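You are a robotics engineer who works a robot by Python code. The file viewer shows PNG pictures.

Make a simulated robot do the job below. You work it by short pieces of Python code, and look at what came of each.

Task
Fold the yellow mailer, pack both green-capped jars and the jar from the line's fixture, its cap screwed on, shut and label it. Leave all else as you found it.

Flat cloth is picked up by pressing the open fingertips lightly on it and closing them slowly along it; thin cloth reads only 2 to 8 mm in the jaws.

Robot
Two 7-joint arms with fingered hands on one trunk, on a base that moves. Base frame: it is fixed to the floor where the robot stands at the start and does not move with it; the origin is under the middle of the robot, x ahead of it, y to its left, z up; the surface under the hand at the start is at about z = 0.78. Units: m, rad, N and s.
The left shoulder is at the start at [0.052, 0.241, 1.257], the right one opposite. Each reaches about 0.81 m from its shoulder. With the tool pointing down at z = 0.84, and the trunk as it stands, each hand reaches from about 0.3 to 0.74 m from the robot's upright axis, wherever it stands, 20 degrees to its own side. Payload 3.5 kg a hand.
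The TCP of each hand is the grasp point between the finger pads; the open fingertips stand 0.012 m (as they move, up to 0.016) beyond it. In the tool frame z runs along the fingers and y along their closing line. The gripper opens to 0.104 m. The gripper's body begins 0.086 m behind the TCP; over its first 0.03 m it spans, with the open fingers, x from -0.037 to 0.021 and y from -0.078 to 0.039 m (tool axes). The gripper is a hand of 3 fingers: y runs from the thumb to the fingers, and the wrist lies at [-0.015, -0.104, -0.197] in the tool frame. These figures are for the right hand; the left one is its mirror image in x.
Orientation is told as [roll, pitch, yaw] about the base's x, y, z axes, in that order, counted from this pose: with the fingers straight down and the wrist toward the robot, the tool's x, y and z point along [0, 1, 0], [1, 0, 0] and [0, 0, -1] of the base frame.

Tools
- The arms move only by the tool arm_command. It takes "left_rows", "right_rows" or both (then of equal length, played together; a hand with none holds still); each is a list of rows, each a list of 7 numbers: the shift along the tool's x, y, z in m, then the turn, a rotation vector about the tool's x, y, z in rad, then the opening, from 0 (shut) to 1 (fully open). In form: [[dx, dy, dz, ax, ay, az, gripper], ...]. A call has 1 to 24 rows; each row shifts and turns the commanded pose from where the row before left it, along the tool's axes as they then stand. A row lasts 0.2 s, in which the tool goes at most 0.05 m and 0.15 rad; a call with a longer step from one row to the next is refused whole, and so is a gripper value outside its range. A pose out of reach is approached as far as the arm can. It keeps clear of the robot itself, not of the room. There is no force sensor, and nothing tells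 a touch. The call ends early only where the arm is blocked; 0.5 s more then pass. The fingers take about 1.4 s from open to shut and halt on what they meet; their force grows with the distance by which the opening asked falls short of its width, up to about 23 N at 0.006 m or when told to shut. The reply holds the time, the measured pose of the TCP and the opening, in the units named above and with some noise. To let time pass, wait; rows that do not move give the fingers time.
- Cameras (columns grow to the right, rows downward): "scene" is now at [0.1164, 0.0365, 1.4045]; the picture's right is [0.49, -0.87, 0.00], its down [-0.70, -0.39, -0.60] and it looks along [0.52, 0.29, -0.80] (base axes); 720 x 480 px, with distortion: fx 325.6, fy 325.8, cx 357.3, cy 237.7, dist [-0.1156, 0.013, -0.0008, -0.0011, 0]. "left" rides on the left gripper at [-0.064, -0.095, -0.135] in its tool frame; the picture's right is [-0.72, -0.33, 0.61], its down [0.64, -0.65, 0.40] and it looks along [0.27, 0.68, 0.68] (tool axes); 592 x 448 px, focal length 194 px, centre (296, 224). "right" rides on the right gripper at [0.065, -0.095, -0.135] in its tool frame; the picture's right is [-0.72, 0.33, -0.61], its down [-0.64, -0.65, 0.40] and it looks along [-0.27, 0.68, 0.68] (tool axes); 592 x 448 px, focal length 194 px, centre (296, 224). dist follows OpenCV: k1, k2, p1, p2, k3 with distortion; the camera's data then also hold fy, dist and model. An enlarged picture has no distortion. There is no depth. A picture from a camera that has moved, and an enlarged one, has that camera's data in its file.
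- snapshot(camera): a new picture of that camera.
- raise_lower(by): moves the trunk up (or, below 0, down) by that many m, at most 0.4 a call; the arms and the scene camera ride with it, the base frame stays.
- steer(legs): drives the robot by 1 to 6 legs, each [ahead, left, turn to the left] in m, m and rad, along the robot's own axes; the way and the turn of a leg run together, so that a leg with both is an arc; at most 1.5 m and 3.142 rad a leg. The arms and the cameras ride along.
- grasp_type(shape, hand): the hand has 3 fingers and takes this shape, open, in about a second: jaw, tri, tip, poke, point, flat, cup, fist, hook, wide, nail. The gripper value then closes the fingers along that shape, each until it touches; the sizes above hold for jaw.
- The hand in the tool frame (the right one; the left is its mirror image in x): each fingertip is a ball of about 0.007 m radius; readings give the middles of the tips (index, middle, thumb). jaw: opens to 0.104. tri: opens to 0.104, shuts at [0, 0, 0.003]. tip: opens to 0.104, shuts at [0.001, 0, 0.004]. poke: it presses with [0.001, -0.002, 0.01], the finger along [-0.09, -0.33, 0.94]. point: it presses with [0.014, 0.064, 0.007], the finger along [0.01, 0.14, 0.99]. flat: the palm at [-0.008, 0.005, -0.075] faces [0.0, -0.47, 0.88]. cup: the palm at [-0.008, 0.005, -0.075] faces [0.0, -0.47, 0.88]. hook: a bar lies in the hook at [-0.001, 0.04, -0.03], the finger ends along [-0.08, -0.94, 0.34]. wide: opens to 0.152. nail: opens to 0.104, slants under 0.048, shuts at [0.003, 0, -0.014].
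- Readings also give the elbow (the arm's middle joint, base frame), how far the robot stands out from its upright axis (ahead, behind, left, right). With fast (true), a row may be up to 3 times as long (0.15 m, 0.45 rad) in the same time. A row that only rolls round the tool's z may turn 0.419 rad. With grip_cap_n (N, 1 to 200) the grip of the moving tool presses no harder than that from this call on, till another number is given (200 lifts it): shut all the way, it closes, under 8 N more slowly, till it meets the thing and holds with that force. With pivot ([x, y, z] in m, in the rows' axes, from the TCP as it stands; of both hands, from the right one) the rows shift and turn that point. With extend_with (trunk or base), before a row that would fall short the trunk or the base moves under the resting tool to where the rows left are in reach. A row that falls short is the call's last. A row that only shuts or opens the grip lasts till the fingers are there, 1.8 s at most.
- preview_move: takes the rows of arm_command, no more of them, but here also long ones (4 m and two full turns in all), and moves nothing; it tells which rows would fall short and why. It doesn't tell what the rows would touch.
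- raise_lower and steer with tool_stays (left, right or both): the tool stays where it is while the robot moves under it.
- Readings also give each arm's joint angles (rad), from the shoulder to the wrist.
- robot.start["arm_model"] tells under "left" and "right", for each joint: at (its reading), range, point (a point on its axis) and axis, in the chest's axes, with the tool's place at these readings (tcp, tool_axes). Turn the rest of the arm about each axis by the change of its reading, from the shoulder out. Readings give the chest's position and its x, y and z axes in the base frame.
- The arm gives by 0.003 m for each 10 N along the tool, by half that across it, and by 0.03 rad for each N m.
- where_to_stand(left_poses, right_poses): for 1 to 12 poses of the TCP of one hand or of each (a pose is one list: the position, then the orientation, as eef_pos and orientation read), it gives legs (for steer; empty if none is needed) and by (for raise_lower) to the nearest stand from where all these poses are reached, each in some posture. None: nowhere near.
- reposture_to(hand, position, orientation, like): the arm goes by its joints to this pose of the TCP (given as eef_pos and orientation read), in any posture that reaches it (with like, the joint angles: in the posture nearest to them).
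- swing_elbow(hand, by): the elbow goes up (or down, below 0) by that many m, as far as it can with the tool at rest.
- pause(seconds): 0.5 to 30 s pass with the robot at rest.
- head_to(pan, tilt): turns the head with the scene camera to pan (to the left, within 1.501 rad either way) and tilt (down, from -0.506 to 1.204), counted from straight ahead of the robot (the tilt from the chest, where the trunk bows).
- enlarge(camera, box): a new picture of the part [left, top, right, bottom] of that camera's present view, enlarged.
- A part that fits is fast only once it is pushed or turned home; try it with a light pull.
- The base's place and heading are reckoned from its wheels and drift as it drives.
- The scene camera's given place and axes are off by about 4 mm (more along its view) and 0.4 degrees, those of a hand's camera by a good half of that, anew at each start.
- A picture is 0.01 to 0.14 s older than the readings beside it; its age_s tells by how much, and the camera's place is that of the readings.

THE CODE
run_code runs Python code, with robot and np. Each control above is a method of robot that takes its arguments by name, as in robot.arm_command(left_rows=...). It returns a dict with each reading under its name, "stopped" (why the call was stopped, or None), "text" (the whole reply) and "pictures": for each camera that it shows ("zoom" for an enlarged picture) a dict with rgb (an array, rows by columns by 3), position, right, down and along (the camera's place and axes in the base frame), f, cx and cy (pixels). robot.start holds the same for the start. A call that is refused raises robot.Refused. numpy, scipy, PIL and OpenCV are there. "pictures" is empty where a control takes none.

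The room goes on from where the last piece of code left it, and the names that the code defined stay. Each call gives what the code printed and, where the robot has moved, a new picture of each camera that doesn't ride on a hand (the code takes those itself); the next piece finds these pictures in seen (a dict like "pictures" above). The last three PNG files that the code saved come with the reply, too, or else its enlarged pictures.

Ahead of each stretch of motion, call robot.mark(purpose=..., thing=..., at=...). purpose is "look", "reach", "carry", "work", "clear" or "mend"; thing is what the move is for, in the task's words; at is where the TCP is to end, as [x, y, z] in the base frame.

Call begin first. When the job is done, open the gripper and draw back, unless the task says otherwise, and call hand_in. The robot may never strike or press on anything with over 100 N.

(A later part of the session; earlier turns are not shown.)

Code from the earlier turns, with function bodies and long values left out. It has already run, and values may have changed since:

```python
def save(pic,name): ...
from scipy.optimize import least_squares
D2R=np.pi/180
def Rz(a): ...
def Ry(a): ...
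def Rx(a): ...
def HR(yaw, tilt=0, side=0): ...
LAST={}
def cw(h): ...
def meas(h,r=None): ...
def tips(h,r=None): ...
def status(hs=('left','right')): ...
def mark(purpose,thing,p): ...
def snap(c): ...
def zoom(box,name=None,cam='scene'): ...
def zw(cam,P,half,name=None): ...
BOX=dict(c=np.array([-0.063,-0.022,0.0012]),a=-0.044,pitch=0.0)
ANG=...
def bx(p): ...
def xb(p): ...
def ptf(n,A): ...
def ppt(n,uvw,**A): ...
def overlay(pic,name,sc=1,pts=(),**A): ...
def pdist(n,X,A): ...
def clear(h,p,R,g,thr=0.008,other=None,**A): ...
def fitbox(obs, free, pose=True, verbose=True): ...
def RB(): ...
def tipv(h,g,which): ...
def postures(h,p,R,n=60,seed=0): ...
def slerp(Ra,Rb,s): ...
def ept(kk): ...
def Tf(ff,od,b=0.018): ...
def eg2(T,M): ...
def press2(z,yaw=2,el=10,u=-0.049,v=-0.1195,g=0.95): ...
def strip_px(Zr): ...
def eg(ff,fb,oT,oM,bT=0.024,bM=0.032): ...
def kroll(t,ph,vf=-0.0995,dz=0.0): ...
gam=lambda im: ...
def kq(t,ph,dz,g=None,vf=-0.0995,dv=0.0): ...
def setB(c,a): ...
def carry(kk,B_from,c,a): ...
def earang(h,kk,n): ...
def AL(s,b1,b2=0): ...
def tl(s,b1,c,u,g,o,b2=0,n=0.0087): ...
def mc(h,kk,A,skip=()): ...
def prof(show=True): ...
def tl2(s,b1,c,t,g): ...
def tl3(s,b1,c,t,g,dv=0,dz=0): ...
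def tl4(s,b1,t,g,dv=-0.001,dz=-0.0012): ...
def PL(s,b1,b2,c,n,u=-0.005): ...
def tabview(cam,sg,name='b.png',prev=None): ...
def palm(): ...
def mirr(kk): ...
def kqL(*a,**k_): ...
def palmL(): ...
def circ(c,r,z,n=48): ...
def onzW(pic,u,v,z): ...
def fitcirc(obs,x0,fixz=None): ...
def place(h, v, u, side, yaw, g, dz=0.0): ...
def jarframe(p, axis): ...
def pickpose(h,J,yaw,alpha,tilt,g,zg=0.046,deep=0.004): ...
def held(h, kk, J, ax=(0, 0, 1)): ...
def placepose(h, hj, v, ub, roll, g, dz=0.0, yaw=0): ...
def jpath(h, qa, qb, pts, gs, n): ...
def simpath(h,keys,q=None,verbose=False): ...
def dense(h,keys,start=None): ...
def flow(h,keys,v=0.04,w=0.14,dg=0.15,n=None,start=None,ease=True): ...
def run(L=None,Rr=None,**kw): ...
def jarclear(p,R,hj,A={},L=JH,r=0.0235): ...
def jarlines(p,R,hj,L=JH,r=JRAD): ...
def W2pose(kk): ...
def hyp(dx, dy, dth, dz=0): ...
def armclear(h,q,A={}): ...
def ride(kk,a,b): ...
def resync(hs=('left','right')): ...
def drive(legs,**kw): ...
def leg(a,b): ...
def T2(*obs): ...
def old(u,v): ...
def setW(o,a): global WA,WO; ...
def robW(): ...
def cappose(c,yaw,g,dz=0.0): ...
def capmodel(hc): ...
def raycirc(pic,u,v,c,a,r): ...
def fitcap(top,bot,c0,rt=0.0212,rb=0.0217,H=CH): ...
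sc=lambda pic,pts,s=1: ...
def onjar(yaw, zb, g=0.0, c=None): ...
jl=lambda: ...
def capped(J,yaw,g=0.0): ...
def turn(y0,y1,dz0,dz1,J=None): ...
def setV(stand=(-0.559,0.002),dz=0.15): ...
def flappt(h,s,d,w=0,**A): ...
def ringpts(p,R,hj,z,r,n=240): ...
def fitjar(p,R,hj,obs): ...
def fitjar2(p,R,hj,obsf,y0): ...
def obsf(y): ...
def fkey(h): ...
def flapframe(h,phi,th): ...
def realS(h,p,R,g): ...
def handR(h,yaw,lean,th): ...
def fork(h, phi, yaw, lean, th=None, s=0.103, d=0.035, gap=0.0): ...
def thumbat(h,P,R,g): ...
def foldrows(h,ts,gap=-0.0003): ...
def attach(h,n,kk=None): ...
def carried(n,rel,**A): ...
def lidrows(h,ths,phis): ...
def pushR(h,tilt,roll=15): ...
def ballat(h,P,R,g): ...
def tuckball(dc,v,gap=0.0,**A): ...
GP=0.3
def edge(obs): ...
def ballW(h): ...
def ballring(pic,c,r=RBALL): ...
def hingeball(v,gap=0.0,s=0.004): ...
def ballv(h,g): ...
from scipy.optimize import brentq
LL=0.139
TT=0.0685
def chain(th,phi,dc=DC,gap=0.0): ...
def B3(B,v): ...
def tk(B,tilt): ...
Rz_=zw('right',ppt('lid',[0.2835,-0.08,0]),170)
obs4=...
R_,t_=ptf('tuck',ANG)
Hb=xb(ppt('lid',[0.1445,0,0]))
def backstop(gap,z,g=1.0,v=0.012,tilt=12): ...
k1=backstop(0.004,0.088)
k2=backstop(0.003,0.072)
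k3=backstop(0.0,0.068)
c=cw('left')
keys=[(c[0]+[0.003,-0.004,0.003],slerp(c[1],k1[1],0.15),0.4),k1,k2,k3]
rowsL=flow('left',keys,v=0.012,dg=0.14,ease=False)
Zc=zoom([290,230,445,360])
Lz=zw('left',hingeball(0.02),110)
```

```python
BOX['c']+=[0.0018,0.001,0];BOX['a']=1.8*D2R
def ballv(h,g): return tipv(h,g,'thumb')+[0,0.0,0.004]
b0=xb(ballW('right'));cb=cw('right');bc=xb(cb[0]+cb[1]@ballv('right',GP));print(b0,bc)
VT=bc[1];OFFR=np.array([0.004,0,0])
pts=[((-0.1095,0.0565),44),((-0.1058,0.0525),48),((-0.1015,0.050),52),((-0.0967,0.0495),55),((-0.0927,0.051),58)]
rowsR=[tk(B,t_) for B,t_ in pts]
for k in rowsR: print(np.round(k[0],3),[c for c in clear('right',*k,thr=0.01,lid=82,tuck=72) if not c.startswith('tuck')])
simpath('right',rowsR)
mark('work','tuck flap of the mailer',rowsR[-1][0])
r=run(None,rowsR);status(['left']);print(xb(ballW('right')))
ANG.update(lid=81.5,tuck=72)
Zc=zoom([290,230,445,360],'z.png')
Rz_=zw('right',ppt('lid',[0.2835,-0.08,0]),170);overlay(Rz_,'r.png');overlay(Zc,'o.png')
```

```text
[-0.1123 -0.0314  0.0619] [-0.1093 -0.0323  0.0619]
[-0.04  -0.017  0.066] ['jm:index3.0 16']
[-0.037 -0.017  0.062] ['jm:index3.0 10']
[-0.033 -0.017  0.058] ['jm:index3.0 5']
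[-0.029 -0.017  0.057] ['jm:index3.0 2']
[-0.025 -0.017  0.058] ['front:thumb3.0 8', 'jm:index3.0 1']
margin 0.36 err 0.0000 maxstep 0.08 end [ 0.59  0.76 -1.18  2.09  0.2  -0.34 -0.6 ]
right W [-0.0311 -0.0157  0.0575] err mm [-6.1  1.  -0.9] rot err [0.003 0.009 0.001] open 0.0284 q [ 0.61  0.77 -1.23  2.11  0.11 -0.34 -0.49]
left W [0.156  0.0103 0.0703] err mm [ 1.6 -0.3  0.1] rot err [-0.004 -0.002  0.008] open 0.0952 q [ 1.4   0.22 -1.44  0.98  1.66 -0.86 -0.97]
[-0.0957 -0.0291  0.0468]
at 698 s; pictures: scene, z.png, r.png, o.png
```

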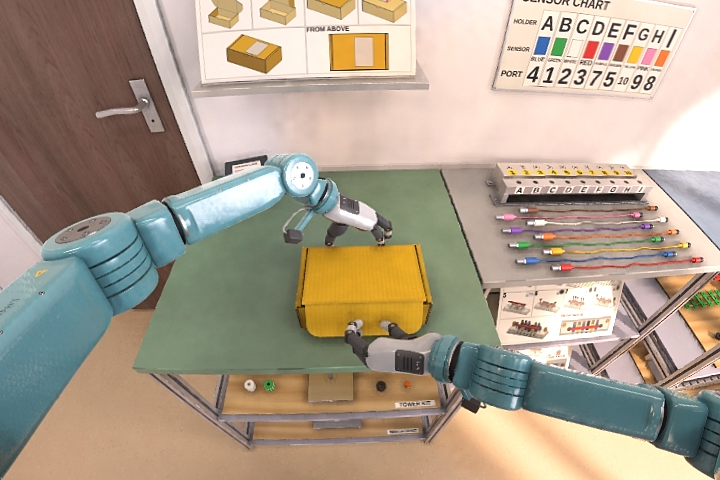

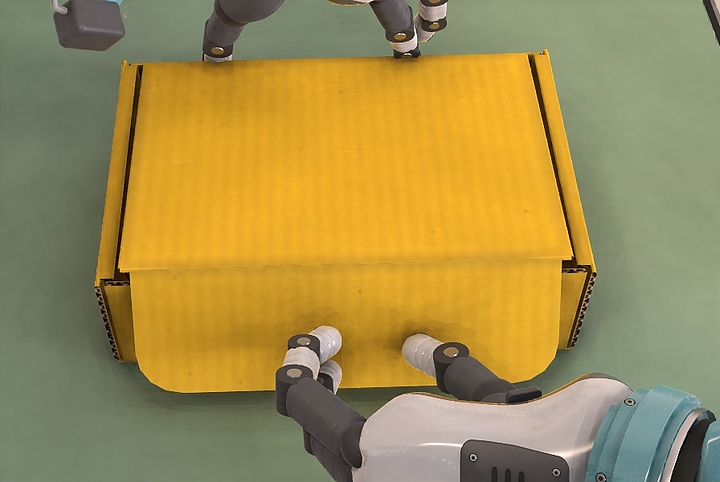

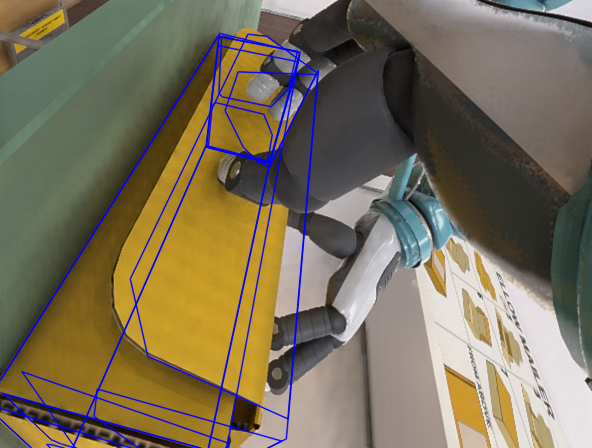

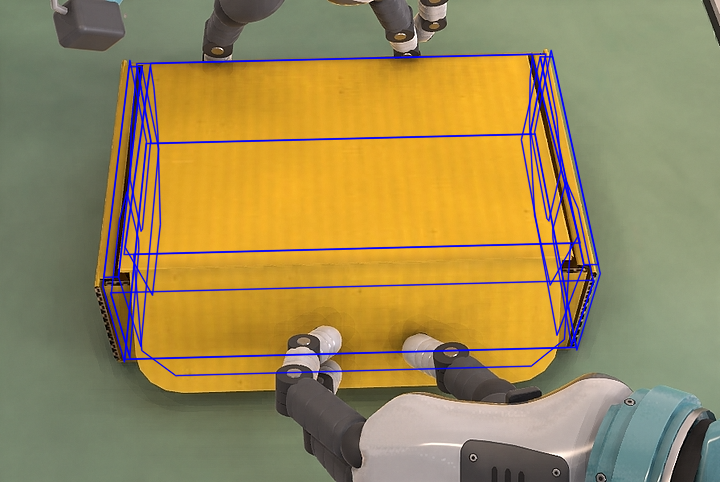

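```python
def fitstate(obs):
    fitbox(obs,['front','back','lid','tuck'])
    print('theta %.1f'%(ANG['lid']+ANG['back']-90),'ballR',xb(ballW('right')),'H',xb(ppt('lid',[0.1445,0,0])),'C',xb(ppt('lid',[0.2835,0,0])),'E',xb(ppt('front',[-0.144,0,-0.00115])),'tip',xb(ppt('tuck',[0.352,0,0])))
    R_,t_=ptf('tuck',ANG);print('ball in tuck frame',(ballW('right')-t_)@R_-[0.2835,0,0],'E in tuck frame',(ppt('front',[-0.144,0,-0.00115])-t_)@R_-[0.2835,0,0])
obs5=[(Zc,123,62,'sideL',(0.073,0.191)),(Zc,94,283,'sideL',(-0.073,0.191)),(Zc,548,50,'sideR',(0.073,-0.191)),(Zc,597,268,'sideR',(-0.073,-0.191)),(Zc,118,361,'base',(-0.0715,0.118)),(Zc,572,348,'base',(-0.0715,-0.118)),
(Zc,100,287,'front',(-0.144,0.115)),(Zc,590,273,'front',(-0.144,-0.115)),(Zc,142,65,'lid',(0.1445,0.107)),(Zc,528,54,'lid',(0.1445,-0.107)),(Zc,118,269,'lid',(0.2835,0.107)),(Zc,574,257,'lid',(0.2835,-0.107)),
(Zc,172,392,'tuck',(0.352,0.087)),(Zc,525,380,'tuck',(0.352,-0.087)),(Rz_,113,272,'tuck',(0.352,-0.087)),(Rz_,238,30,'tuck',(0.352,0.087)),(Rz_,256,401,'tuck',(0.2835,-0.1025))]
ANG.update(lid=86,tuck=56);fitstate(obs5)
overlay(Zc,'o.png');overlay(Rz_,'r.png');print(LAST['left_fingertips'],LAST['right_fingertips'])
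```

```text
c [0.0733 0.0007 0.0012] a 2.1 deg {'front': np.float64(88.9), 'back': np.float64(91.4), 'lid': np.float64(85.0), 'tuck': np.float64(67.1)} res mm [1.  2.7 1.3 2.3 1.1 0.9 2.9 1.  1.8 0.9 1.5 0.9 1.1 0.6 3.6 2.3 2.1]
theta 86.4 ballR [-0.096  -0.0313  0.0468] H [0.0697 0.     0.073 ] C [-0.069  -0.      0.0818] E [-0.0741  0.      0.0725] tip [-0.0996 -0.      0.0205]
ball in tuck frame [ 0.0434 -0.0313 -0.0086] E in tuck frame [ 0.0106 -0.     -0.0004]
[[-0.0054, 0.0485, 0.0042], [0.0106, 0.0585, 0.0037], [-0.0001, -0.0604, 0.0014]] [[0.0061, 0.0241, 0.0039], [-0.0114, 0.0213, 0.004], [0.0031, -0.0223, 0.0029]]
at 698 s; pictures: o.png, r.png
```

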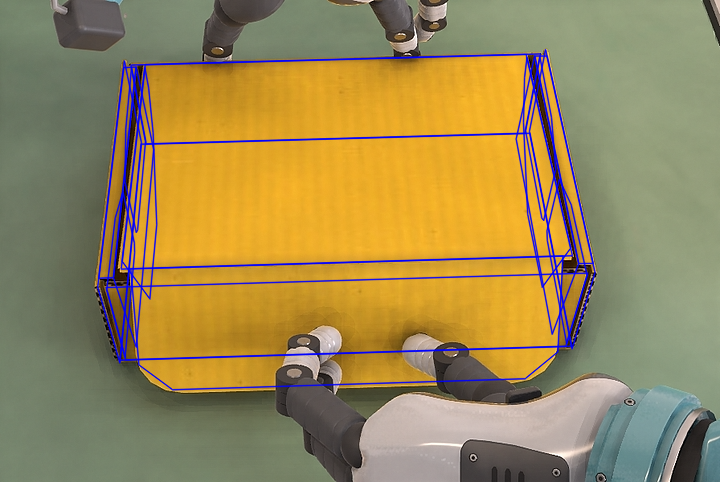

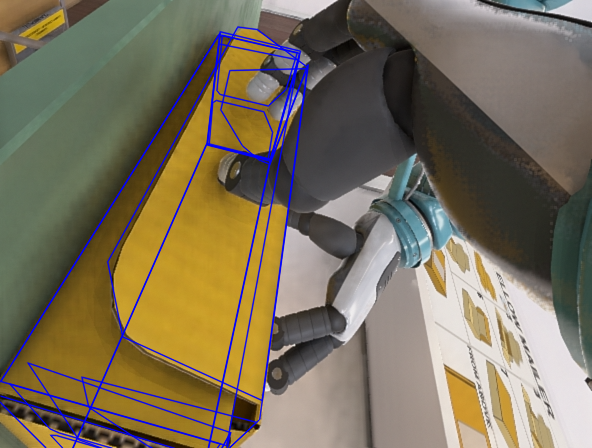

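```python
H2=xb(ppt('lid',[0.1445,0,0]))[[0,2]];E2=np.array([-0.0745,0.0725]);RBALL=0.0063;DC=0.0434
path=[]
for phi in (76,80,84,87,90,92,94,96,98):
    th=brentq(lambda th:chain(th,phi)[3],50,100)
    C,T,B,cl,al=chain(th,phi,DC);path.append((th,phi,B));print(phi,'th %.1f beta %.1f'%(th,th+phi-90),'C',np.round(C,4),'tip',np.round(T,4),'ball',np.round(B,4),'E at %.3f'%al)
cb=cw('right');bc=xb(cb[0]+cb[1]@ballv('right',GP));print(bc);VT=bc[1];OFFR=np.array([0.002,0,0.0015])
rowsR=[tk(B,58) for th,phi,B in path[:5]]
mark('work','tuck flap of the mailer',rowsR[-1][0])
r=run(None,rowsR);status(['left']);print(xb(ballW('right')))
ANG.update(lid=path[4][0]+90-ANG['back'],tuck=path[4][1])
Zc=zoom([290,230,445,360],'z.png')
Rz_=zw('right',ppt('lid',[0.2835,-0.08,0]),170);overlay(Rz_,'r.png');overlay(Zc,'o.png')
```

```text
76 th 82.2 beta 68.2 C [-0.068   0.0919] tip [-0.0934  0.0283] ball [-0.091   0.0544] E at 0.020
80 th 80.4 beta 70.4 C [-0.0673  0.0961] tip [-0.0903  0.0316] ball [-0.0889  0.0577] E at 0.025
84 th 78.1 beta 72.1 C [-0.0663  0.1017] tip [-0.0873  0.0365] ball [-0.0867  0.0627] E at 0.030
87 th 75.8 beta 72.8 C [-0.065  0.107] tip [-0.0853  0.0416] ball [-0.085   0.0678] E at 0.036
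90 th 73.1 beta 73.1 C [-0.0632  0.1135] tip [-0.0832  0.0479] ball [-0.083   0.0741] E at 0.042
92 th 71.0 beta 73.0 C [-0.0617  0.1183] tip [-0.0817  0.0528] ball [-0.0815  0.079 ] E at 0.048
94 th 68.6 beta 72.6 C [-0.0597  0.1237] tip [-0.0802  0.0583] ball [-0.0798  0.0845] E at 0.053
96 th 66.1 beta 72.1 C [-0.0573  0.1294] tip [-0.0784  0.0642] ball [-0.0778  0.0904] E at 0.059
98 th 63.3 beta 71.3 C [-0.0545  0.1354] tip [-0.0764  0.0705] ball [-0.0754  0.0966] E at 0.066
[-0.089  -0.0347  0.051 ]
right W [-0.0222 -0.0157  0.0811] err mm [-5.1  0.9 -1.9] rot err [-0.003  0.007 -0.002] open 0.0307 q [ 0.7   0.79 -1.25  2.15  0.18 -0.39 -0.49]
left W [0.1553 0.0115 0.0705] err mm [0.9 0.8 0.3] rot err [-0.004 -0.003  0.006] open 0.0892 q [ 1.4   0.22 -1.44  0.98  1.66 -0.86 -0.98]
[-0.0847 -0.0328  0.0741]
at 703 s; pictures: scene, z.png, r.png, o.png
```

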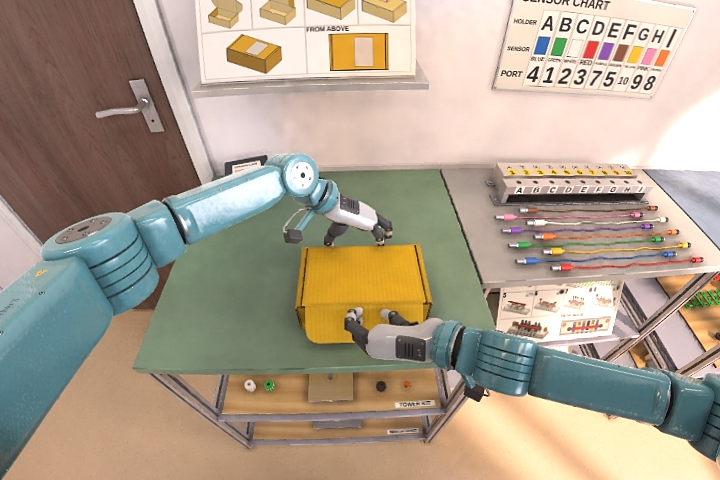

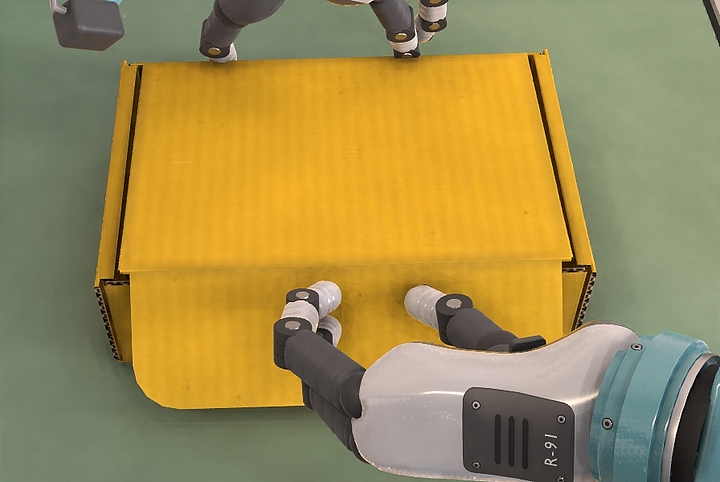

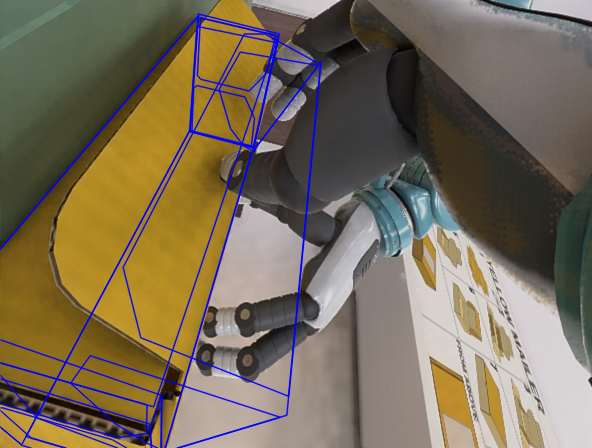

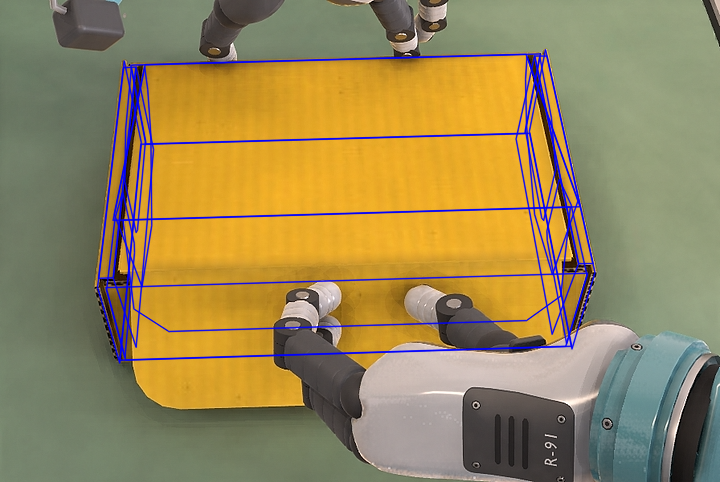

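```python
ANG.update(lid=86,tuck=48)
def padR(tau,yaw=15): return RB()@Ry(-tau*D2R)@HR(yaw)
def padpose(B,tau,g,v=-0.02,yaw=15):
    R=padR(tau,yaw);return (bx([B[0],v,B[1]])-R@(tipv('right',g,'thumb')+[0,0,0.003]),R,g)
c=cw('right');kA=padpose((-0.185,0.075),42,0.9)
nrm=RB()@np.array([-0.85,0,0.53])
keys=[(c[0]+0.012*nrm,c[1],GP),(c[0]+RB()@[-0.05,0,0.03],slerp(c[1],kA[1],0.3),0.45),kA]
rowsR=flow('right',keys,v=0.02)
for k in rowsR: print(np.round(k[0],3),round(k[2],2),clear('right',*k,thr=0.012,other=cw('left')),clear('right',*k,thr=0.0,lid=65,tuck=35))
simpath('right',rowsR,verbose=True);o_=run(None,rowsR,preview=True)
for B,tau in[((-0.127,0.029),42),((-0.108,0.047),38),((-0.086,0.083),28),((-0.066,0.085),20),((-0.07,0.083),0)]:
    k=padpose(B,tau,1.0);print(B,tau,[(float(o[0]),float(o[1]),o[2].tolist()) for o in postures('right',k[0],k[1],n=25)][:4])
```

```text
[-0.025 -0.017  0.088] 0.3 ['tuck:thumb3.0 10'] ['tuck:middle1.5 -9']
[-0.038 -0.017  0.096] 0.34 [] ['tuck:middle2.2 -9']
[-0.051 -0.018  0.104] 0.39 [] ['tuck:middle3.0 -7']
[-0.064 -0.018  0.111] 0.44 [] []
[-0.068 -0.018  0.113] 0.5 [] []
[-0.069 -0.016  0.114] 0.56 [] []
[-0.07  -0.015  0.114] 0.62 [] []
[-0.072 -0.014  0.114] 0.68 [] []
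[-0.073 -0.013  0.114] 0.75 [] []
[-0.074 -0.012  0.115] 0.81 [] []
[-0.075 -0.011  0.115] 0.87 [] []
[-0.076 -0.011  0.115] 0.9 [] []
[-0.025 -0.017  0.088] [ 0.69  0.8  -1.23  2.17  0.19 -0.4  -0.5 ] 0.0000 0.34
[-0.038 -0.017  0.096] [ 0.52  0.77 -1.1   2.24  0.09 -0.46 -0.43] 0.0000 0.27
[-0.051 -0.018  0.104] [ 0.36  0.71 -0.99  2.3  -0.02 -0.52 -0.35] 0.0000 0.21
[-0.064 -0.018  0.111] [ 0.21  0.65 -0.9   2.36 -0.14 -0.57 -0.29] 0.0000 0.15
[-0.068 -0.018  0.113] [ 0.09  0.56 -0.84  2.37 -0.24 -0.59 -0.22] 0.0000 0.14
[-0.069 -0.016  0.114] [-0.    0.47 -0.79  2.37 -0.33 -0.6  -0.16] 0.0000 0.14
[-0.07  -0.015  0.114] [-0.08  0.37 -0.76  2.36 -0.43 -0.61 -0.08] 0.0000 0.15
[-0.072 -0.014  0.114] [-0.15  0.28 -0.75  2.36 -0.55 -0.62  0.01] 0.0000 0.16
[-0.073 -0.013  0.114] [-0.19  0.21 -0.75  2.34 -0.67 -0.64  0.13] 0.0000 0.17
[-0.074 -0.012  0.115] [-0.22  0.15 -0.78  2.33 -0.81 -0.69  0.29] 0.0000 0.18
[-0.075 -0.011  0.115] [-0.21  0.12 -0.82  2.32 -0.93 -0.78  0.46] 0.0000 0.20
[-0.076 -0.011  0.115] [-0.16  0.13 -0.87  2.31 -0.99 -0.87  0.57] 0.0000 0.21
margin 0.14 err 0.0000 maxstep 0.17 end [-0.16  0.13 -0.87  2.31 -0.99 -0.87  0.57]
12 rows; right hand would fall short: row 9, 10, 11, 12 (row 9: the arm would meet the robot's body; short by 0.001 m and 0.105 rad; the last pose is in reach with the trunk moved by 0.1 m; with extend_with the robot looks for a place from which the rows are in reach)
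right fingertips at the last pose, as now bent (base frame): [[0.41, 0.139, 0.904], [0.414, 0.123, 0.907], [0.378, 0.117, 0.876]]
(-0.127, 0.029) 42 [(0.1, 0.45, [0.14, 0.24, -0.94, 2.07, 2.22, 0.94, -2.29]), (0.1, 0.45, [-0.04, 0.08, -0.75, 2.07, -0.91, -0.73, 0.63]), (0.12, 0.45, [0.36, 0.36, -1.17, 2.07, -0.88, -1.14, 1.03]), (0.17, 0.45, [0.76, 0.43, -1.59, 2.07, -0.75, -1.44, 1.32])]
(-0.108, 0.047) 38 [(0.1, 0.43, [0.16, 0.15, -0.83, 2.08, -0.72, -0.96, 0.62]), (0.11, 0.43, [0.3, 0.26, -0.97, 2.08, 2.43, 1.08, -2.35]), (0.13, 0.43, [0.5, 0.36, -1.18, 2.08, -0.67, -1.23, 0.98]), (0.18, 0.28, [0.84, 0.43, -1.53, 2.08, 2.58, 1.43, -1.87])]
(-0.086, 0.083) 28 [(0.13, 0.42, [0.52, 0.22, -0.92, 2.09, -0.35, -1.31, 0.66]), (0.27, 0.42, [1.26, 0.42, -1.68, 2.09, -0.07, -1.49, 1.44]), (0.4, 0.35, [1.78, 0.22, -2.22, 2.09, 0.17, -1.45, 2.02])]
(-0.066, 0.085) 20 [(0.12, 0.19, [0.31, -0.21, -0.49, 1.98, -0.33, -1.26, 0.08]), (0.15, 0.53, [0.68, 0.22, -0.92, 1.98, -0.11, -1.39, 0.69]), (0.21, 0.53, [0.99, 0.37, -1.26, 1.98, 0.04, -1.41, 1.05]), (0.29, 0.53, [1.32, 0.41, -1.62, 1.98, 0.17, -1.37, 1.39])]
(-0.07, 0.083) 0 [(0.14, 0.33, [0.62, -0.08, -0.57, 1.77, 0.01, -1.59, 0.31]), (0.19, 0.48, [0.88, 0.2, -0.92, 1.77, 0.31, -1.53, 0.71]), (0.24, 0.22, [1.12, 0.33, -1.23, 1.77, -2.64, 1.42, -2.17]), (0.27, 0.66, [1.25, 0.36, -1.38, 1.77, 0.58, -1.34, 1.09])]
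at 705 s; pictures: scene
```

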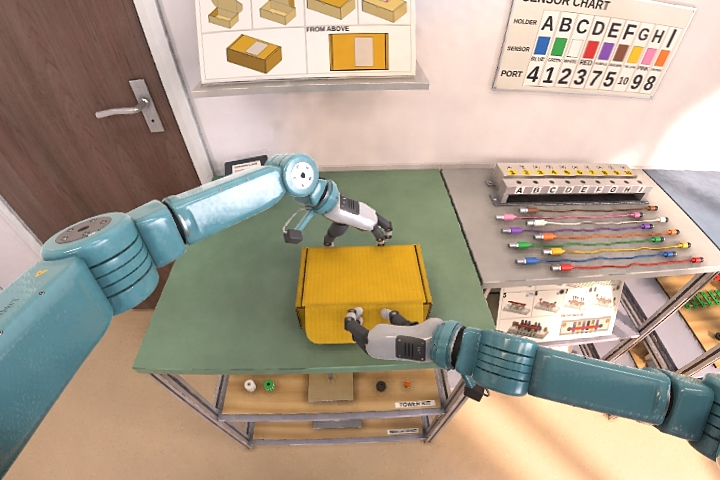

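```python
def padR(tau,yaw=15,roll=16): return RB()@Ry(-tau*D2R)@Rx(roll*D2R)@HR(yaw)
def padpose(B,tau,g,v=-0.03):
    R=padR(tau);return (bx([B[0],v,B[1]])-R@(tipv('right',g,'thumb')+[0,0,0.003]),R,g)
c=cw('right');kA=padpose((-0.138,0.070),36,1.0)
keys=[(c[0]+RB()@[-0.008,0,0.012],c[1],GP),(c[0]+RB()@[-0.012,0,0.03],slerp(c[1],kA[1],0.3),0.45),kA]
rowsR=flow('right',keys,v=0.02)
for k in rowsR: print(np.round(k[0],3),round(k[2],2),clear('right',*k,thr=0.012,other=cw('left')))
simpath('right',rowsR,verbose=True);o_=run(None,rowsR,preview=True)
seq=rowsR+flow('right',[padpose(B,tau,1.0) for B,tau in[((-0.135,0.029),42),((-0.108,0.047),38),((-0.086,0.083),28),((-0.066,0.085),20),((-0.07,0.083),0)]],v=0.02,start=rowsR[-1])
o_=run(None,seq,preview=True);simpath('right',seq)
```

```text
[-0.022 -0.017  0.091] 0.3 ['front:thumb3.0 12', 'tuck:thumb3.0 10']
[-0.026 -0.017  0.099] 0.33 []
[-0.027 -0.017  0.104] 0.38 []
[-0.028 -0.017  0.11 ] 0.42 []
[-0.029 -0.017  0.113] 0.47 []
[-0.028 -0.017  0.113] 0.54 []
[-0.027 -0.018  0.113] 0.61 []
[-0.026 -0.018  0.113] 0.68 []
[-0.026 -0.018  0.113] 0.75 []
[-0.025 -0.019  0.113] 0.82 []
[-0.024 -0.019  0.112] 0.89 []
[-0.023 -0.019  0.112] 0.96 []
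[-0.023 -0.019  0.112] 1.0 []
[-0.022 -0.017  0.091] [ 0.7   0.8  -1.24  2.17  0.2  -0.41 -0.5 ] 0.0000 0.34
[-0.026 -0.017  0.099] [ 0.62  0.78 -1.15  2.21  0.18 -0.44 -0.45] 0.0000 0.31
[-0.027 -0.017  0.104] [ 0.52  0.75 -1.05  2.23  0.15 -0.47 -0.37] 0.0000 0.29
[-0.028 -0.017  0.11 ] [ 0.43  0.71 -0.96  2.25  0.11 -0.5  -0.3 ] 0.0000 0.26
[-0.029 -0.017  0.113] [ 0.34  0.65 -0.89  2.27  0.07 -0.53 -0.23] 0.0000 0.25
[-0.028 -0.017  0.113] [ 0.27  0.6  -0.82  2.27  0.04 -0.55 -0.16] 0.0000 0.24
[-0.027 -0.018  0.113] [ 0.2   0.53 -0.76  2.27 -0.   -0.57 -0.09] 0.0000 0.24
[-0.026 -0.018  0.113] [ 0.14  0.47 -0.71  2.27 -0.04 -0.6  -0.02] 0.0000 0.24
[-0.026 -0.018  0.113] [ 0.08  0.4  -0.67  2.28 -0.08 -0.62  0.05] 0.0000 0.24
[-0.025 -0.019  0.113] [ 0.04  0.34 -0.64  2.28 -0.13 -0.65  0.13] 0.0000 0.23
[-0.024 -0.019  0.112] [ 0.01  0.28 -0.62  2.28 -0.18 -0.68  0.22] 0.0000 0.23
[-0.023 -0.019  0.112] [-0.01  0.23 -0.6   2.29 -0.23 -0.72  0.33] 0.0000 0.23
[-0.023 -0.019  0.112] [-0.01  0.22 -0.62  2.29 -0.28 -0.75  0.41] 0.0000 0.23
margin 0.23 err 0.0000 maxstep 0.11 end [-0.01  0.22 -0.62  2.29 -0.28 -0.75  0.41]
13 rows; every row is in reach
24 rows; every row is in reach
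margin 0.23 err 0.0000 maxstep 0.15 end [ 0.78  0.36 -0.82  1.86  0.49 -1.27  0.75]
at 708 s; pictures: scene
```

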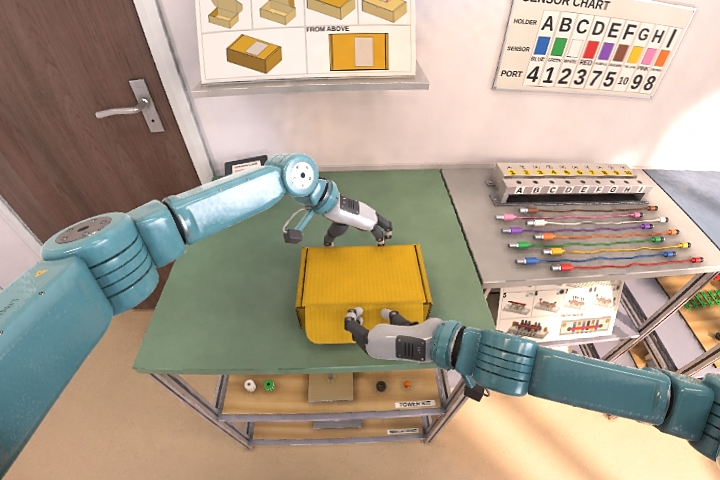

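```python
mark('mend','tuck flap of the mailer',kA[0])
r=run(None,rowsR[:4]);status(['left'])
Zc=zoom([290,230,445,360],'z.png')
Rz_=zw('right',ppt('lid',[0.2835,-0.06,0]),170,'r.png');Lz=zw('left',ppt('lid',[0.24,0.05,0]),150,'l.png')
```

```text
right W [-0.0299 -0.0165  0.1092] err mm [-1.6  0.4 -0.4] rot err [0.    0.003 0.001] open 0.042 q [ 0.44  0.72 -0.99  2.26  0.08 -0.5  -0.26]
left W [0.154  0.0122 0.0694] err mm [-0.4  1.5 -0.8] rot err [-0.001  0.002 -0.001] open 0.0953 q [ 1.4   0.22 -1.44  0.98  1.66 -0.87 -0.98]
at 715 s; pictures: scene, z.png, r.png, l.png
```

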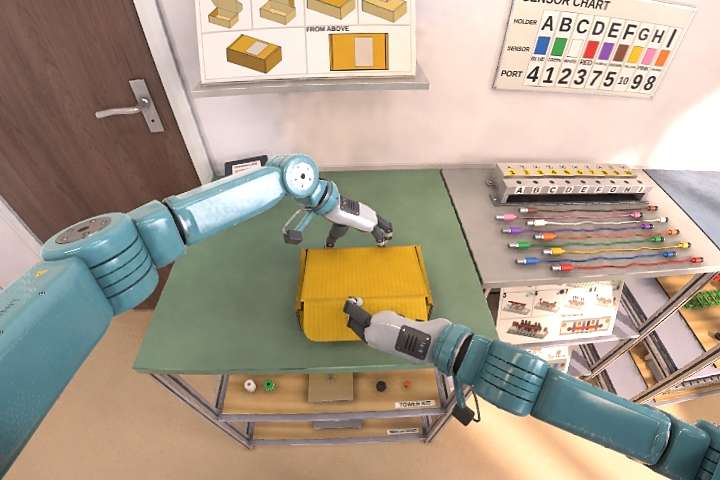

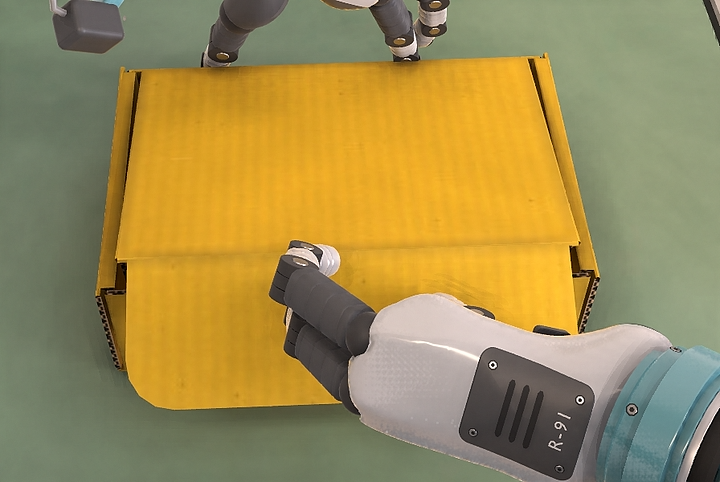

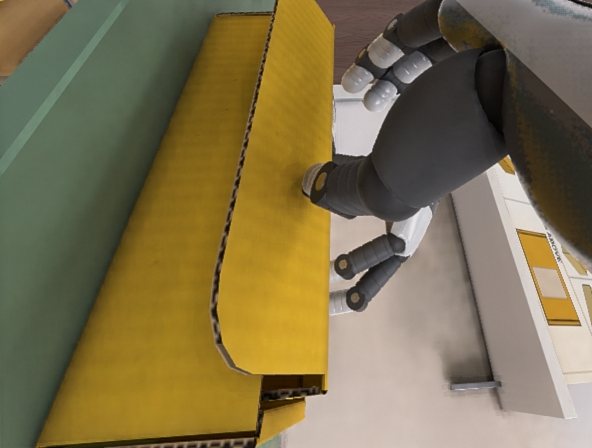

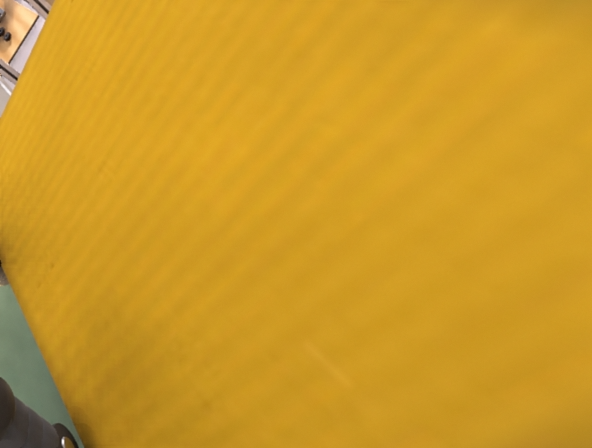

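```python
kA=padpose((-0.146,0.088),33,1.0)
c=cw('right');rowsR=flow('right',[(0.5*(c[0]+kA[0])+[0,0,0.008],slerp(c[1],kA[1],0.5),0.72),kA],v=0.02)
for k in rowsR: print(np.round(k[0],3),round(k[2],2),clear('right',*k,thr=0.005,other=cw('left'),lid=72,tuck=35))
simpath('right',rowsR)
mark('mend','tuck flap of the mailer',kA[0])
r=run(None,rowsR);status(['left'])
Zc=zoom([290,230,445,360],'z.png')
Rz_=zw('right',ppt('lid',[0.2835,-0.04,0]),170,'r.png');Lz=snap('left');save(Lz,'l.png')
```

```text
[-0.028 -0.017  0.112] 0.45 ['tuck:thumb2.8 -8']
[-0.028 -0.017  0.115] 0.52 ['tuck:thumb3.0 -8']
[-0.028 -0.018  0.119] 0.59 ['tuck:thumb3.0 -9']
[-0.028 -0.018  0.123] 0.65 ['tuck:thumb3.0 -7']
[-0.029 -0.018  0.127] 0.72 ['tuck:thumb3.0 -5']
[-0.029 -0.019  0.127] 0.78 ['tuck:thumb3.0 -6']
[-0.029 -0.019  0.127] 0.84 ['tuck:thumb3.0 -5']
[-0.029 -0.019  0.128] 0.91 ['tuck:thumb3.0 1']
[-0.029 -0.019  0.128] 0.97 []
[-0.029 -0.02   0.128] 1.0 []
margin 0.16 err 0.0000 maxstep 0.10 end [ 0.06  0.25 -0.66  2.36 -0.25 -0.91  0.46]
right W [-0.0312 -0.0209  0.1266] err mm [-2.5 -1.4 -1.5] rot err [-0.001  0.009  0.001] open 0.0977 q [ 0.    0.19 -0.6   2.37 -0.2  -0.9   0.34]
left W [0.154  0.0126 0.069 ] err mm [-0.4  1.9 -1.2] rot err [-0.001  0.002  0.001] open 0.0967 q [ 1.4   0.22 -1.44  0.98  1.66 -0.87 -0.97]
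at 722 s; pictures: scene, z.png, r.png, l.png
```

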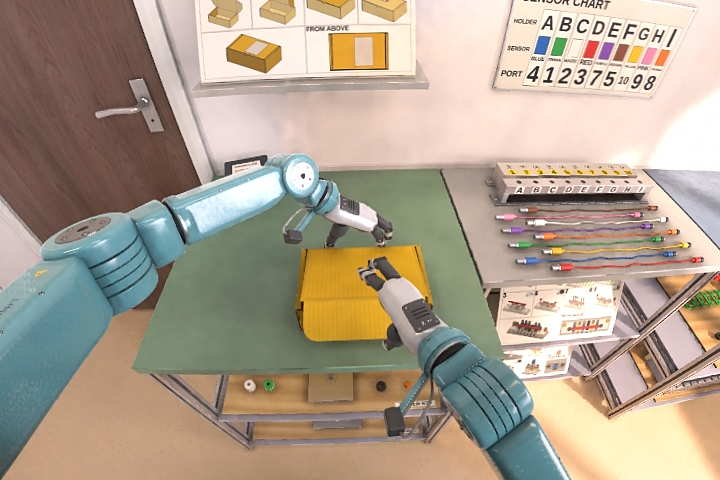

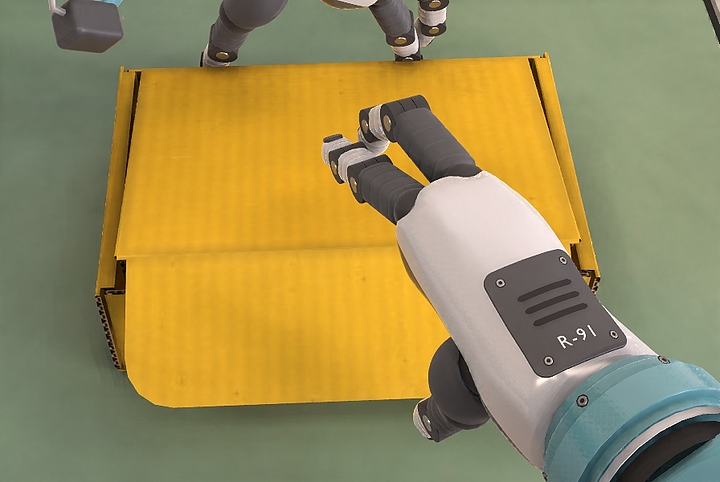

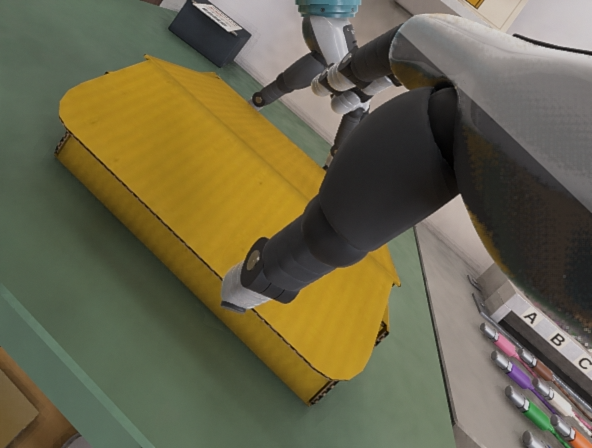

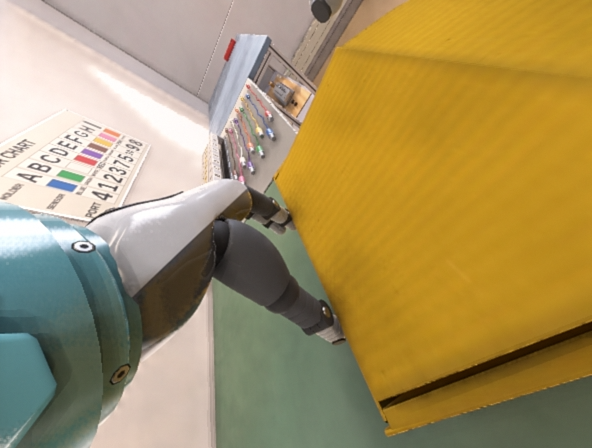

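```python
print(LAST['right_fingertips'],LAST['left_fingertips'])
obs6=[(Zc,121,68,'sideL',(0.073,0.191)),(Zc,95,291,'sideL',(-0.073,0.191)),(Zc,548,55,'sideR',(0.073,-0.191)),(Zc,599,272,'sideR',(-0.073,-0.191)),(Zc,117,370,'base',(-0.0715,0.118)),
(Zc,100,295,'front',(-0.144,0.115)),(Zc,141,71,'lid',(0.1445,0.107)),(Zc,528,58,'lid',(0.1445,-0.107)),(Zc,115,257,'lid',(0.2835,0.107)),(Zc,580,241,'lid',(0.2835,-0.107)),
(Zc,168,407,'tuck',(0.352,0.087)),(Rz_,66,128,'tuck',(0.352,0.087)),(Rz_,318,372,'tuck',(0.352,-0.087)),(Rz_,400,284,'lid',(0.2835,-0.107)),(Rz_,146,55,'lid',(0.2835,0.107)),(Rz_,311,404,'base',(-0.0715,-0.118)),(Rz_,55,155,'base',(-0.0715,0.118)),(Lz,338,46,'lid',(0.2835,-0.107)),(Lz,387,434,'sideL',(0.073,0.191))]
ANG.update(lid=80,tuck=33);fitstate(obs6);overlay(Zc,'o.png');overlay(Rz_,'r.png');overlay(Lz,'l.png')
print(np.round([xb(t) for t in tips('right')],4),np.round([xb(t) for t in tips('left')],4))
```

```text
[[0.0059, 0.0584, 0.0032], [-0.0106, 0.0592, 0.0035], [-0.0003, -0.059, 0.0026]] [[-0.0056, 0.0505, 0.0049], [0.0106, 0.0585, 0.0037], [-0.0006, -0.0587, 0.0015]]
c [0.0694 0.0003 0.0012] a 2.4 deg {'front': np.float64(89.2), 'back': np.float64(91.4), 'lid': np.float64(78.3), 'tuck': np.float64(45.1)} res mm [1.3 2.8 1.2 3.  1.8 3.1 1.7 0.5 1.4 1.  2.3 3.7 4.  1.  1.5 1.3 2.3 0.7 1.3]
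theta 79.7 ballR [-0.1427 -0.0294  0.0861] H [ 0.0698 -0.      0.073 ] C [-0.067  -0.      0.0979] E [-0.0736  0.      0.0725] tip [-0.1232 -0.      0.0589]
ball in tuck frame [ 0.069  -0.0294 -0.0334] E in tuck frame [0.02   0.     0.0171]
[[-0.0563  0.0037  0.1571]
 [-0.0497 -0.0114  0.1559]
 [-0.1458 -0.0309  0.0891]] [[ 0.0819 -0.0419  0.0619]
 [ 0.0977 -0.0495  0.0664]
 [ 0.0833  0.0674  0.0662]]
at 722 s; pictures: o.png, r.png, l.png
```

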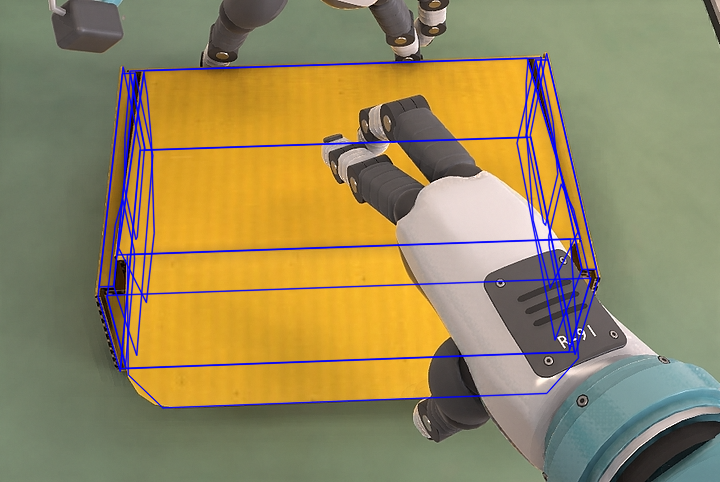

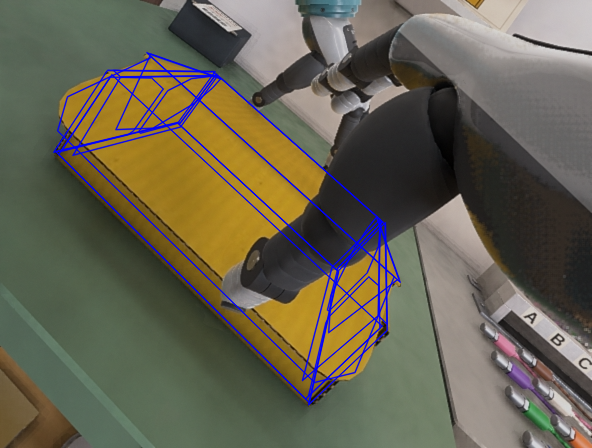

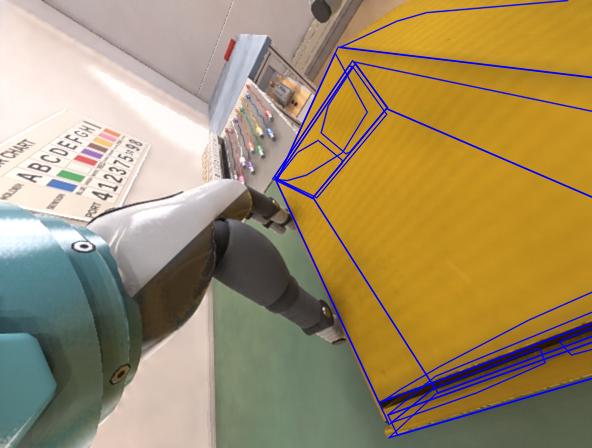

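```python
H2=xb(ppt('lid',[0.1445,0,0]))[[0,2]]
def ik2(T):
    d=np.array(T)-H2;r=np.linalg.norm(d);phi=np.degrees(np.arccos((r*r-LL*LL-TT*TT)/(2*LL*TT)));al=np.degrees(np.arctan2(TT*np.sin(phi*D2R),LL+TT*np.cos(phi*D2R)))
    return np.degrees(np.arctan2(-d[0],d[1]))-al,phi
seqT=[((-0.134,0.064),33,0.002),((-0.124,0.060),33,0.002),((-0.117,0.063),32,0.003),((-0.110,0.068),31,0.004),((-0.103,0.074),30,0.005),((-0.096,0.081),29,0.006),((-0.089,0.089),28,0.006)]
def padT(T,tau,off): return padpose((T[0]-0.004+off,T[1]-0.011+0.001),tau,1.0)
rowsR=[padpose((-0.144,0.070),33,1.0)]+[padT(*x) for x in seqT]
for x,k in zip(seqT[1:],rowsR[2:]):
    th,phi=ik2(x[0]);print(x[0],round(th),round(phi),clear('right',*k,thr=0.01,other=cw('left'),lid=th+90-ANG['back'],tuck=phi))
simpath('right',rowsR)
mark('work','tuck flap of the mailer',rowsR[-1][0])
r=run(None,rowsR);status(['left'])
th,phi=ik2(seqT[-1][0]);ANG.update(lid=th+90-ANG['back'],tuck=phi)
Zc=zoom([290,230,445,360],'z.png')
Rz_=zw('right',ppt('lid',[0.2835,-0.04,0])-[0,0,0.04],170);overlay(Rz_,'r.png');overlay(Zc,'o.png')
print(np.round([xb(t) for t in tips('right')],4))
```

```text
(-0.124, 0.06) 80 44 ['tuck:thumb2.8 -3']
(-0.117, 0.063) 76 55 ['tuck:thumb2.8 -4']
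(-0.11, 0.068) 72 64 ['tuck:thumb2.8 -5']
(-0.103, 0.074) 67 72 ['tuck:thumb2.8 -6']
(-0.096, 0.081) 63 79 ['tuck:thumb2.8 -7']
(-0.089, 0.089) 59 86 ['front:thumb3.0 9', 'tuck:thumb2.8 -7', 'hands:middle3.0-palm0.0 27']
margin 0.19 err 0.0000 maxstep 0.07 end [ 0.35  0.33 -0.71  2.17 -0.08 -0.98  0.61]
right W [ 0.0256 -0.0176  0.1128] err mm [-4.   0.4 -2.4] rot err [ 0.002  0.006 -0.002] open 0.0954 q [ 0.25  0.22 -0.6   2.17 -0.05 -0.96  0.43]
left W [0.1539 0.0124 0.0689] err mm [-0.5  1.7 -1.3] rot err [0.001 0.003 0.001] open 0.1034 q [ 1.4   0.22 -1.44  0.98  1.66 -0.87 -0.98]
[[ 0.003   0.0048  0.1395]
 [ 0.0095 -0.0103  0.1377]
 [-0.0917 -0.03    0.0813]]
at 728 s; pictures: scene, z.png, r.png, o.png
```

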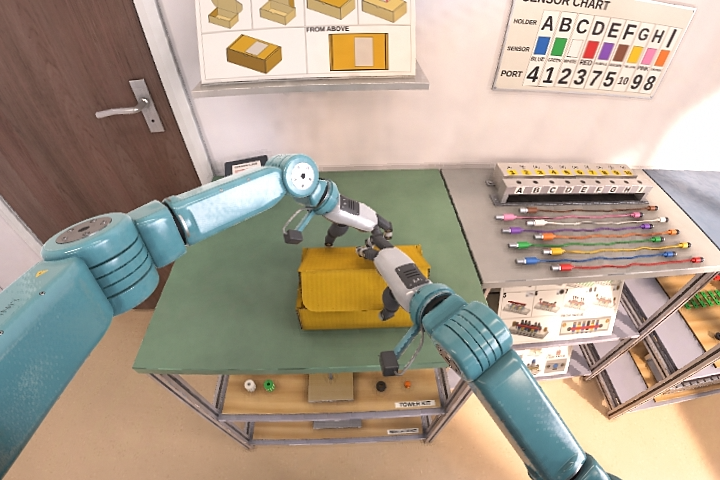

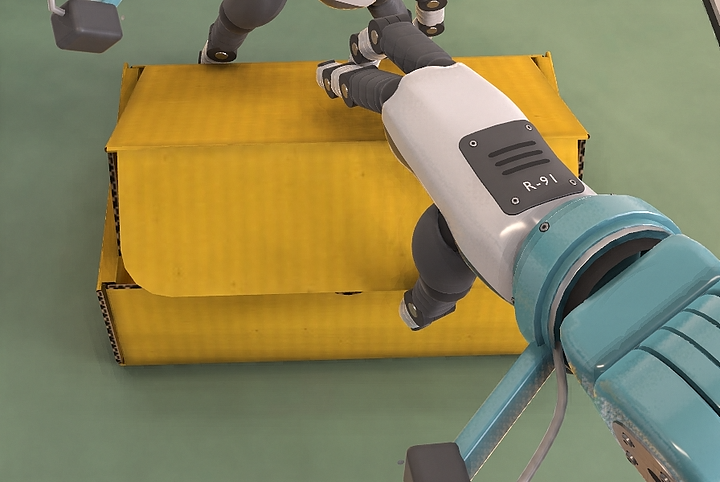

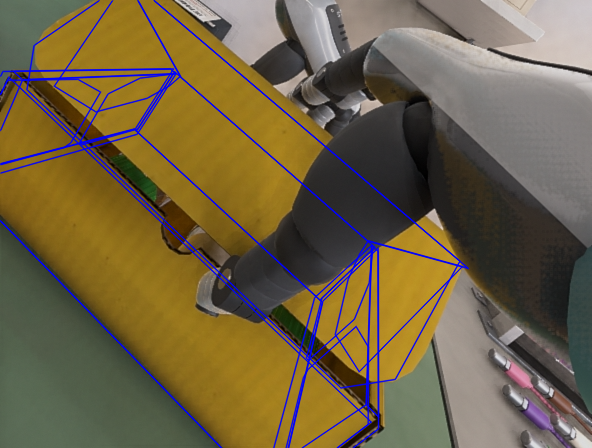

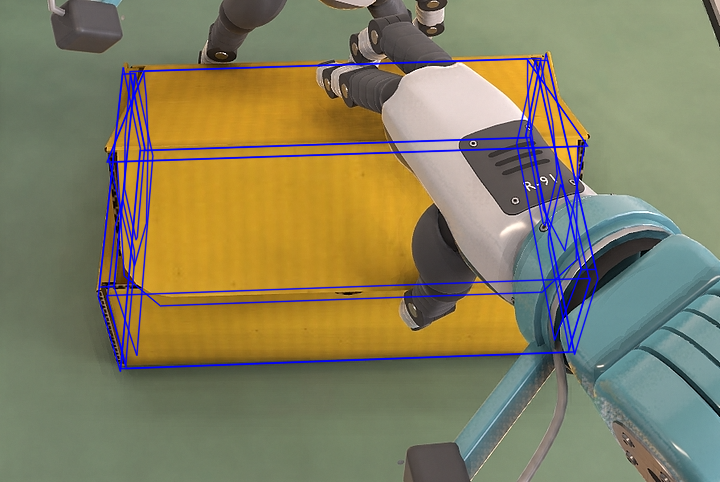

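```python
obs7=[(Zc,123,65,'sideL',(0.073,0.191)),(Zc,97,288,'sideL',(-0.073,0.191)),(Zc,549,53,'sideR',(0.073,-0.191)),(Zc,119,366,'base',(-0.0715,0.118)),
(Zc,103,289,'front',(-0.144,0.115)),(Zc,144,66,'lid',(0.1445,0.107)),(Zc,530,56,'lid',(0.1445,-0.107)),(Zc,105,150,'lid',(0.2835,0.107)),(Zc,591,136,'lid',(0.2835,-0.107)),
(Zc,165,295,'tuck',(0.352,0.087)),(Rz_,44,82,'tuck',(0.352,0.087)),(Rz_,362,384,'tuck',(0.352,-0.087)),(Rz_,467,268,'lid',(0.2835,-0.107)),(Rz_,381,424,'front',(-0.144,-0.115)),(Rz_,17,72,'front',(-0.144,0.115))]
fitstate(obs7);H2=xb(ppt('lid',[0.1445,0,0]))[[0,2]];print(np.round([xb(t) for t in tips('right')],4))
def padpose(B,tau,g,v=-0.03):
    R=padR(tau);return (bx([B[0],v,B[1]])-R@(tipv('right',g,'thumb')+[0,0,0.003]),R,g)
c=cw('right');print('cmd ball',xb(c[0]+c[1]@(tipv('right',1,'thumb')+[0,0,0.003])))
OF=np.array([0.006,0.002])
for B,tau,g,T in[((-0.087,0.085),27,0.96,(-0.083,0.099)),((-0.077,0.086),25,0.92,(-0.073,0.100)),((-0.066,0.086),23,0.88,(-0.061,0.0995))]:
    k=padpose(B,tau,g);th,phi=ik2(T);print(B,round(th),round(phi),clear('right',*k,thr=0.012,other=meas('left')+(1.0,),lid=th+90-ANG['back'],tuck=phi))
for tau in(20,17,14,11,8):
    k=padpose((-0.067,0.087),tau,0.88)
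    def gapf(th):
        S,N=realS('right',*k);i=[j for j,n in enumerate(N) if n.startswith('index') or n.startswith('middle')];return (pdist('lid',S[i,:3],{'lid':th+90-ANG['back']})-S[i,3]).min()
    th=max(t for t in np.arange(45,90,0.5) if gapf(t)<0.0005);print(tau,'theta',th,[xb(k[0]+k[1]@tipv('right',0.88,w)).round(3) for w in('index','middle')],clear('right',*k,thr=0.006,other=meas('left')+(1.0,),lid=th+90-ANG['back'],tuck=103))
```

```text
c [ 0.0708 -0.0005  0.0012] a 2.0 deg {'front': np.float64(90.1), 'back': np.float64(90.5), 'lid': np.float64(57.0), 'tuck': np.float64(85.4)} res mm [1.8 2.1 0.3 1.5 2.4 1.8 0.7 1.5 1.2 2.2 1.9 5.1 3.9 3.9 2.7]
theta 57.5 ballR [-0.0901 -0.0284  0.0779] H [ 0.0709 -0.      0.073 ] C [-0.0464 -0.      0.1476] E [-0.0726 -0.      0.0725] tip [-0.0877 -0.      0.093 ]
ball in tuck frame [ 0.0819 -0.0284  0.0072] E in tuck frame [0.0757 0.     0.0244]
[[ 0.0015  0.0056  0.1395]
 [ 0.0082 -0.0094  0.1377]
 [-0.0929 -0.0299  0.0813]]
cmd ball [-0.0882 -0.0299  0.079 ]
(-0.087, 0.085) 54 89 ['lid:index3.0 11', 'tuck:thumb2.8 0', 'hands:middle3.0-palm0.0 27']
(-0.077, 0.086) 52 98 ['front:thumb3.0 8', 'lid:index3.0 9', 'tuck:thumb2.8 0', 'hands:middle2.8-palm0.0 21']
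(-0.066, 0.086) 50 108 ['front:thumb3.0 8', 'lid:index3.0 8', 'tuck:thumb2.8 0', 'hands:middle3.0-index0.0 14']
20 theta 46.5 [array([0.024, 0.002, 0.131]), array([ 0.03 , -0.014,  0.128])] ['lid:index3.0 2', 'tuck:thumb2.2 1', 'hands:middle2.0-palm0.0 14']
17 theta 48.0 [array([0.026, 0.002, 0.127]), array([ 0.032, -0.014,  0.123])] ['lid:index3.0 2', 'tuck:thumb2.2 -2', 'hands:middle2.0-index0.0 12']
14 theta 50.5 [array([0.028, 0.002, 0.122]), array([ 0.034, -0.014,  0.118])] ['lid:index3.0 2', 'tuck:thumb2.5 -6', 'hands:middle1.2-palm0.0 11']
11 theta 53.5 [array([0.03 , 0.002, 0.117]), array([ 0.035, -0.014,  0.113])] ['lid:index3.0 2', 'tuck:thumb2.8 -8', 'hands:middle1.0-palm0.0 9']
8 theta 57.5 [array([0.031, 0.002, 0.112]), array([ 0.036, -0.014,  0.107])] ['lid:thumb1.0 2', 'tuck:thumb3.0 -9', 'hands:index1.0-palm0.0 7']
at 728 s; pictures: none, as the robot has not moved
```

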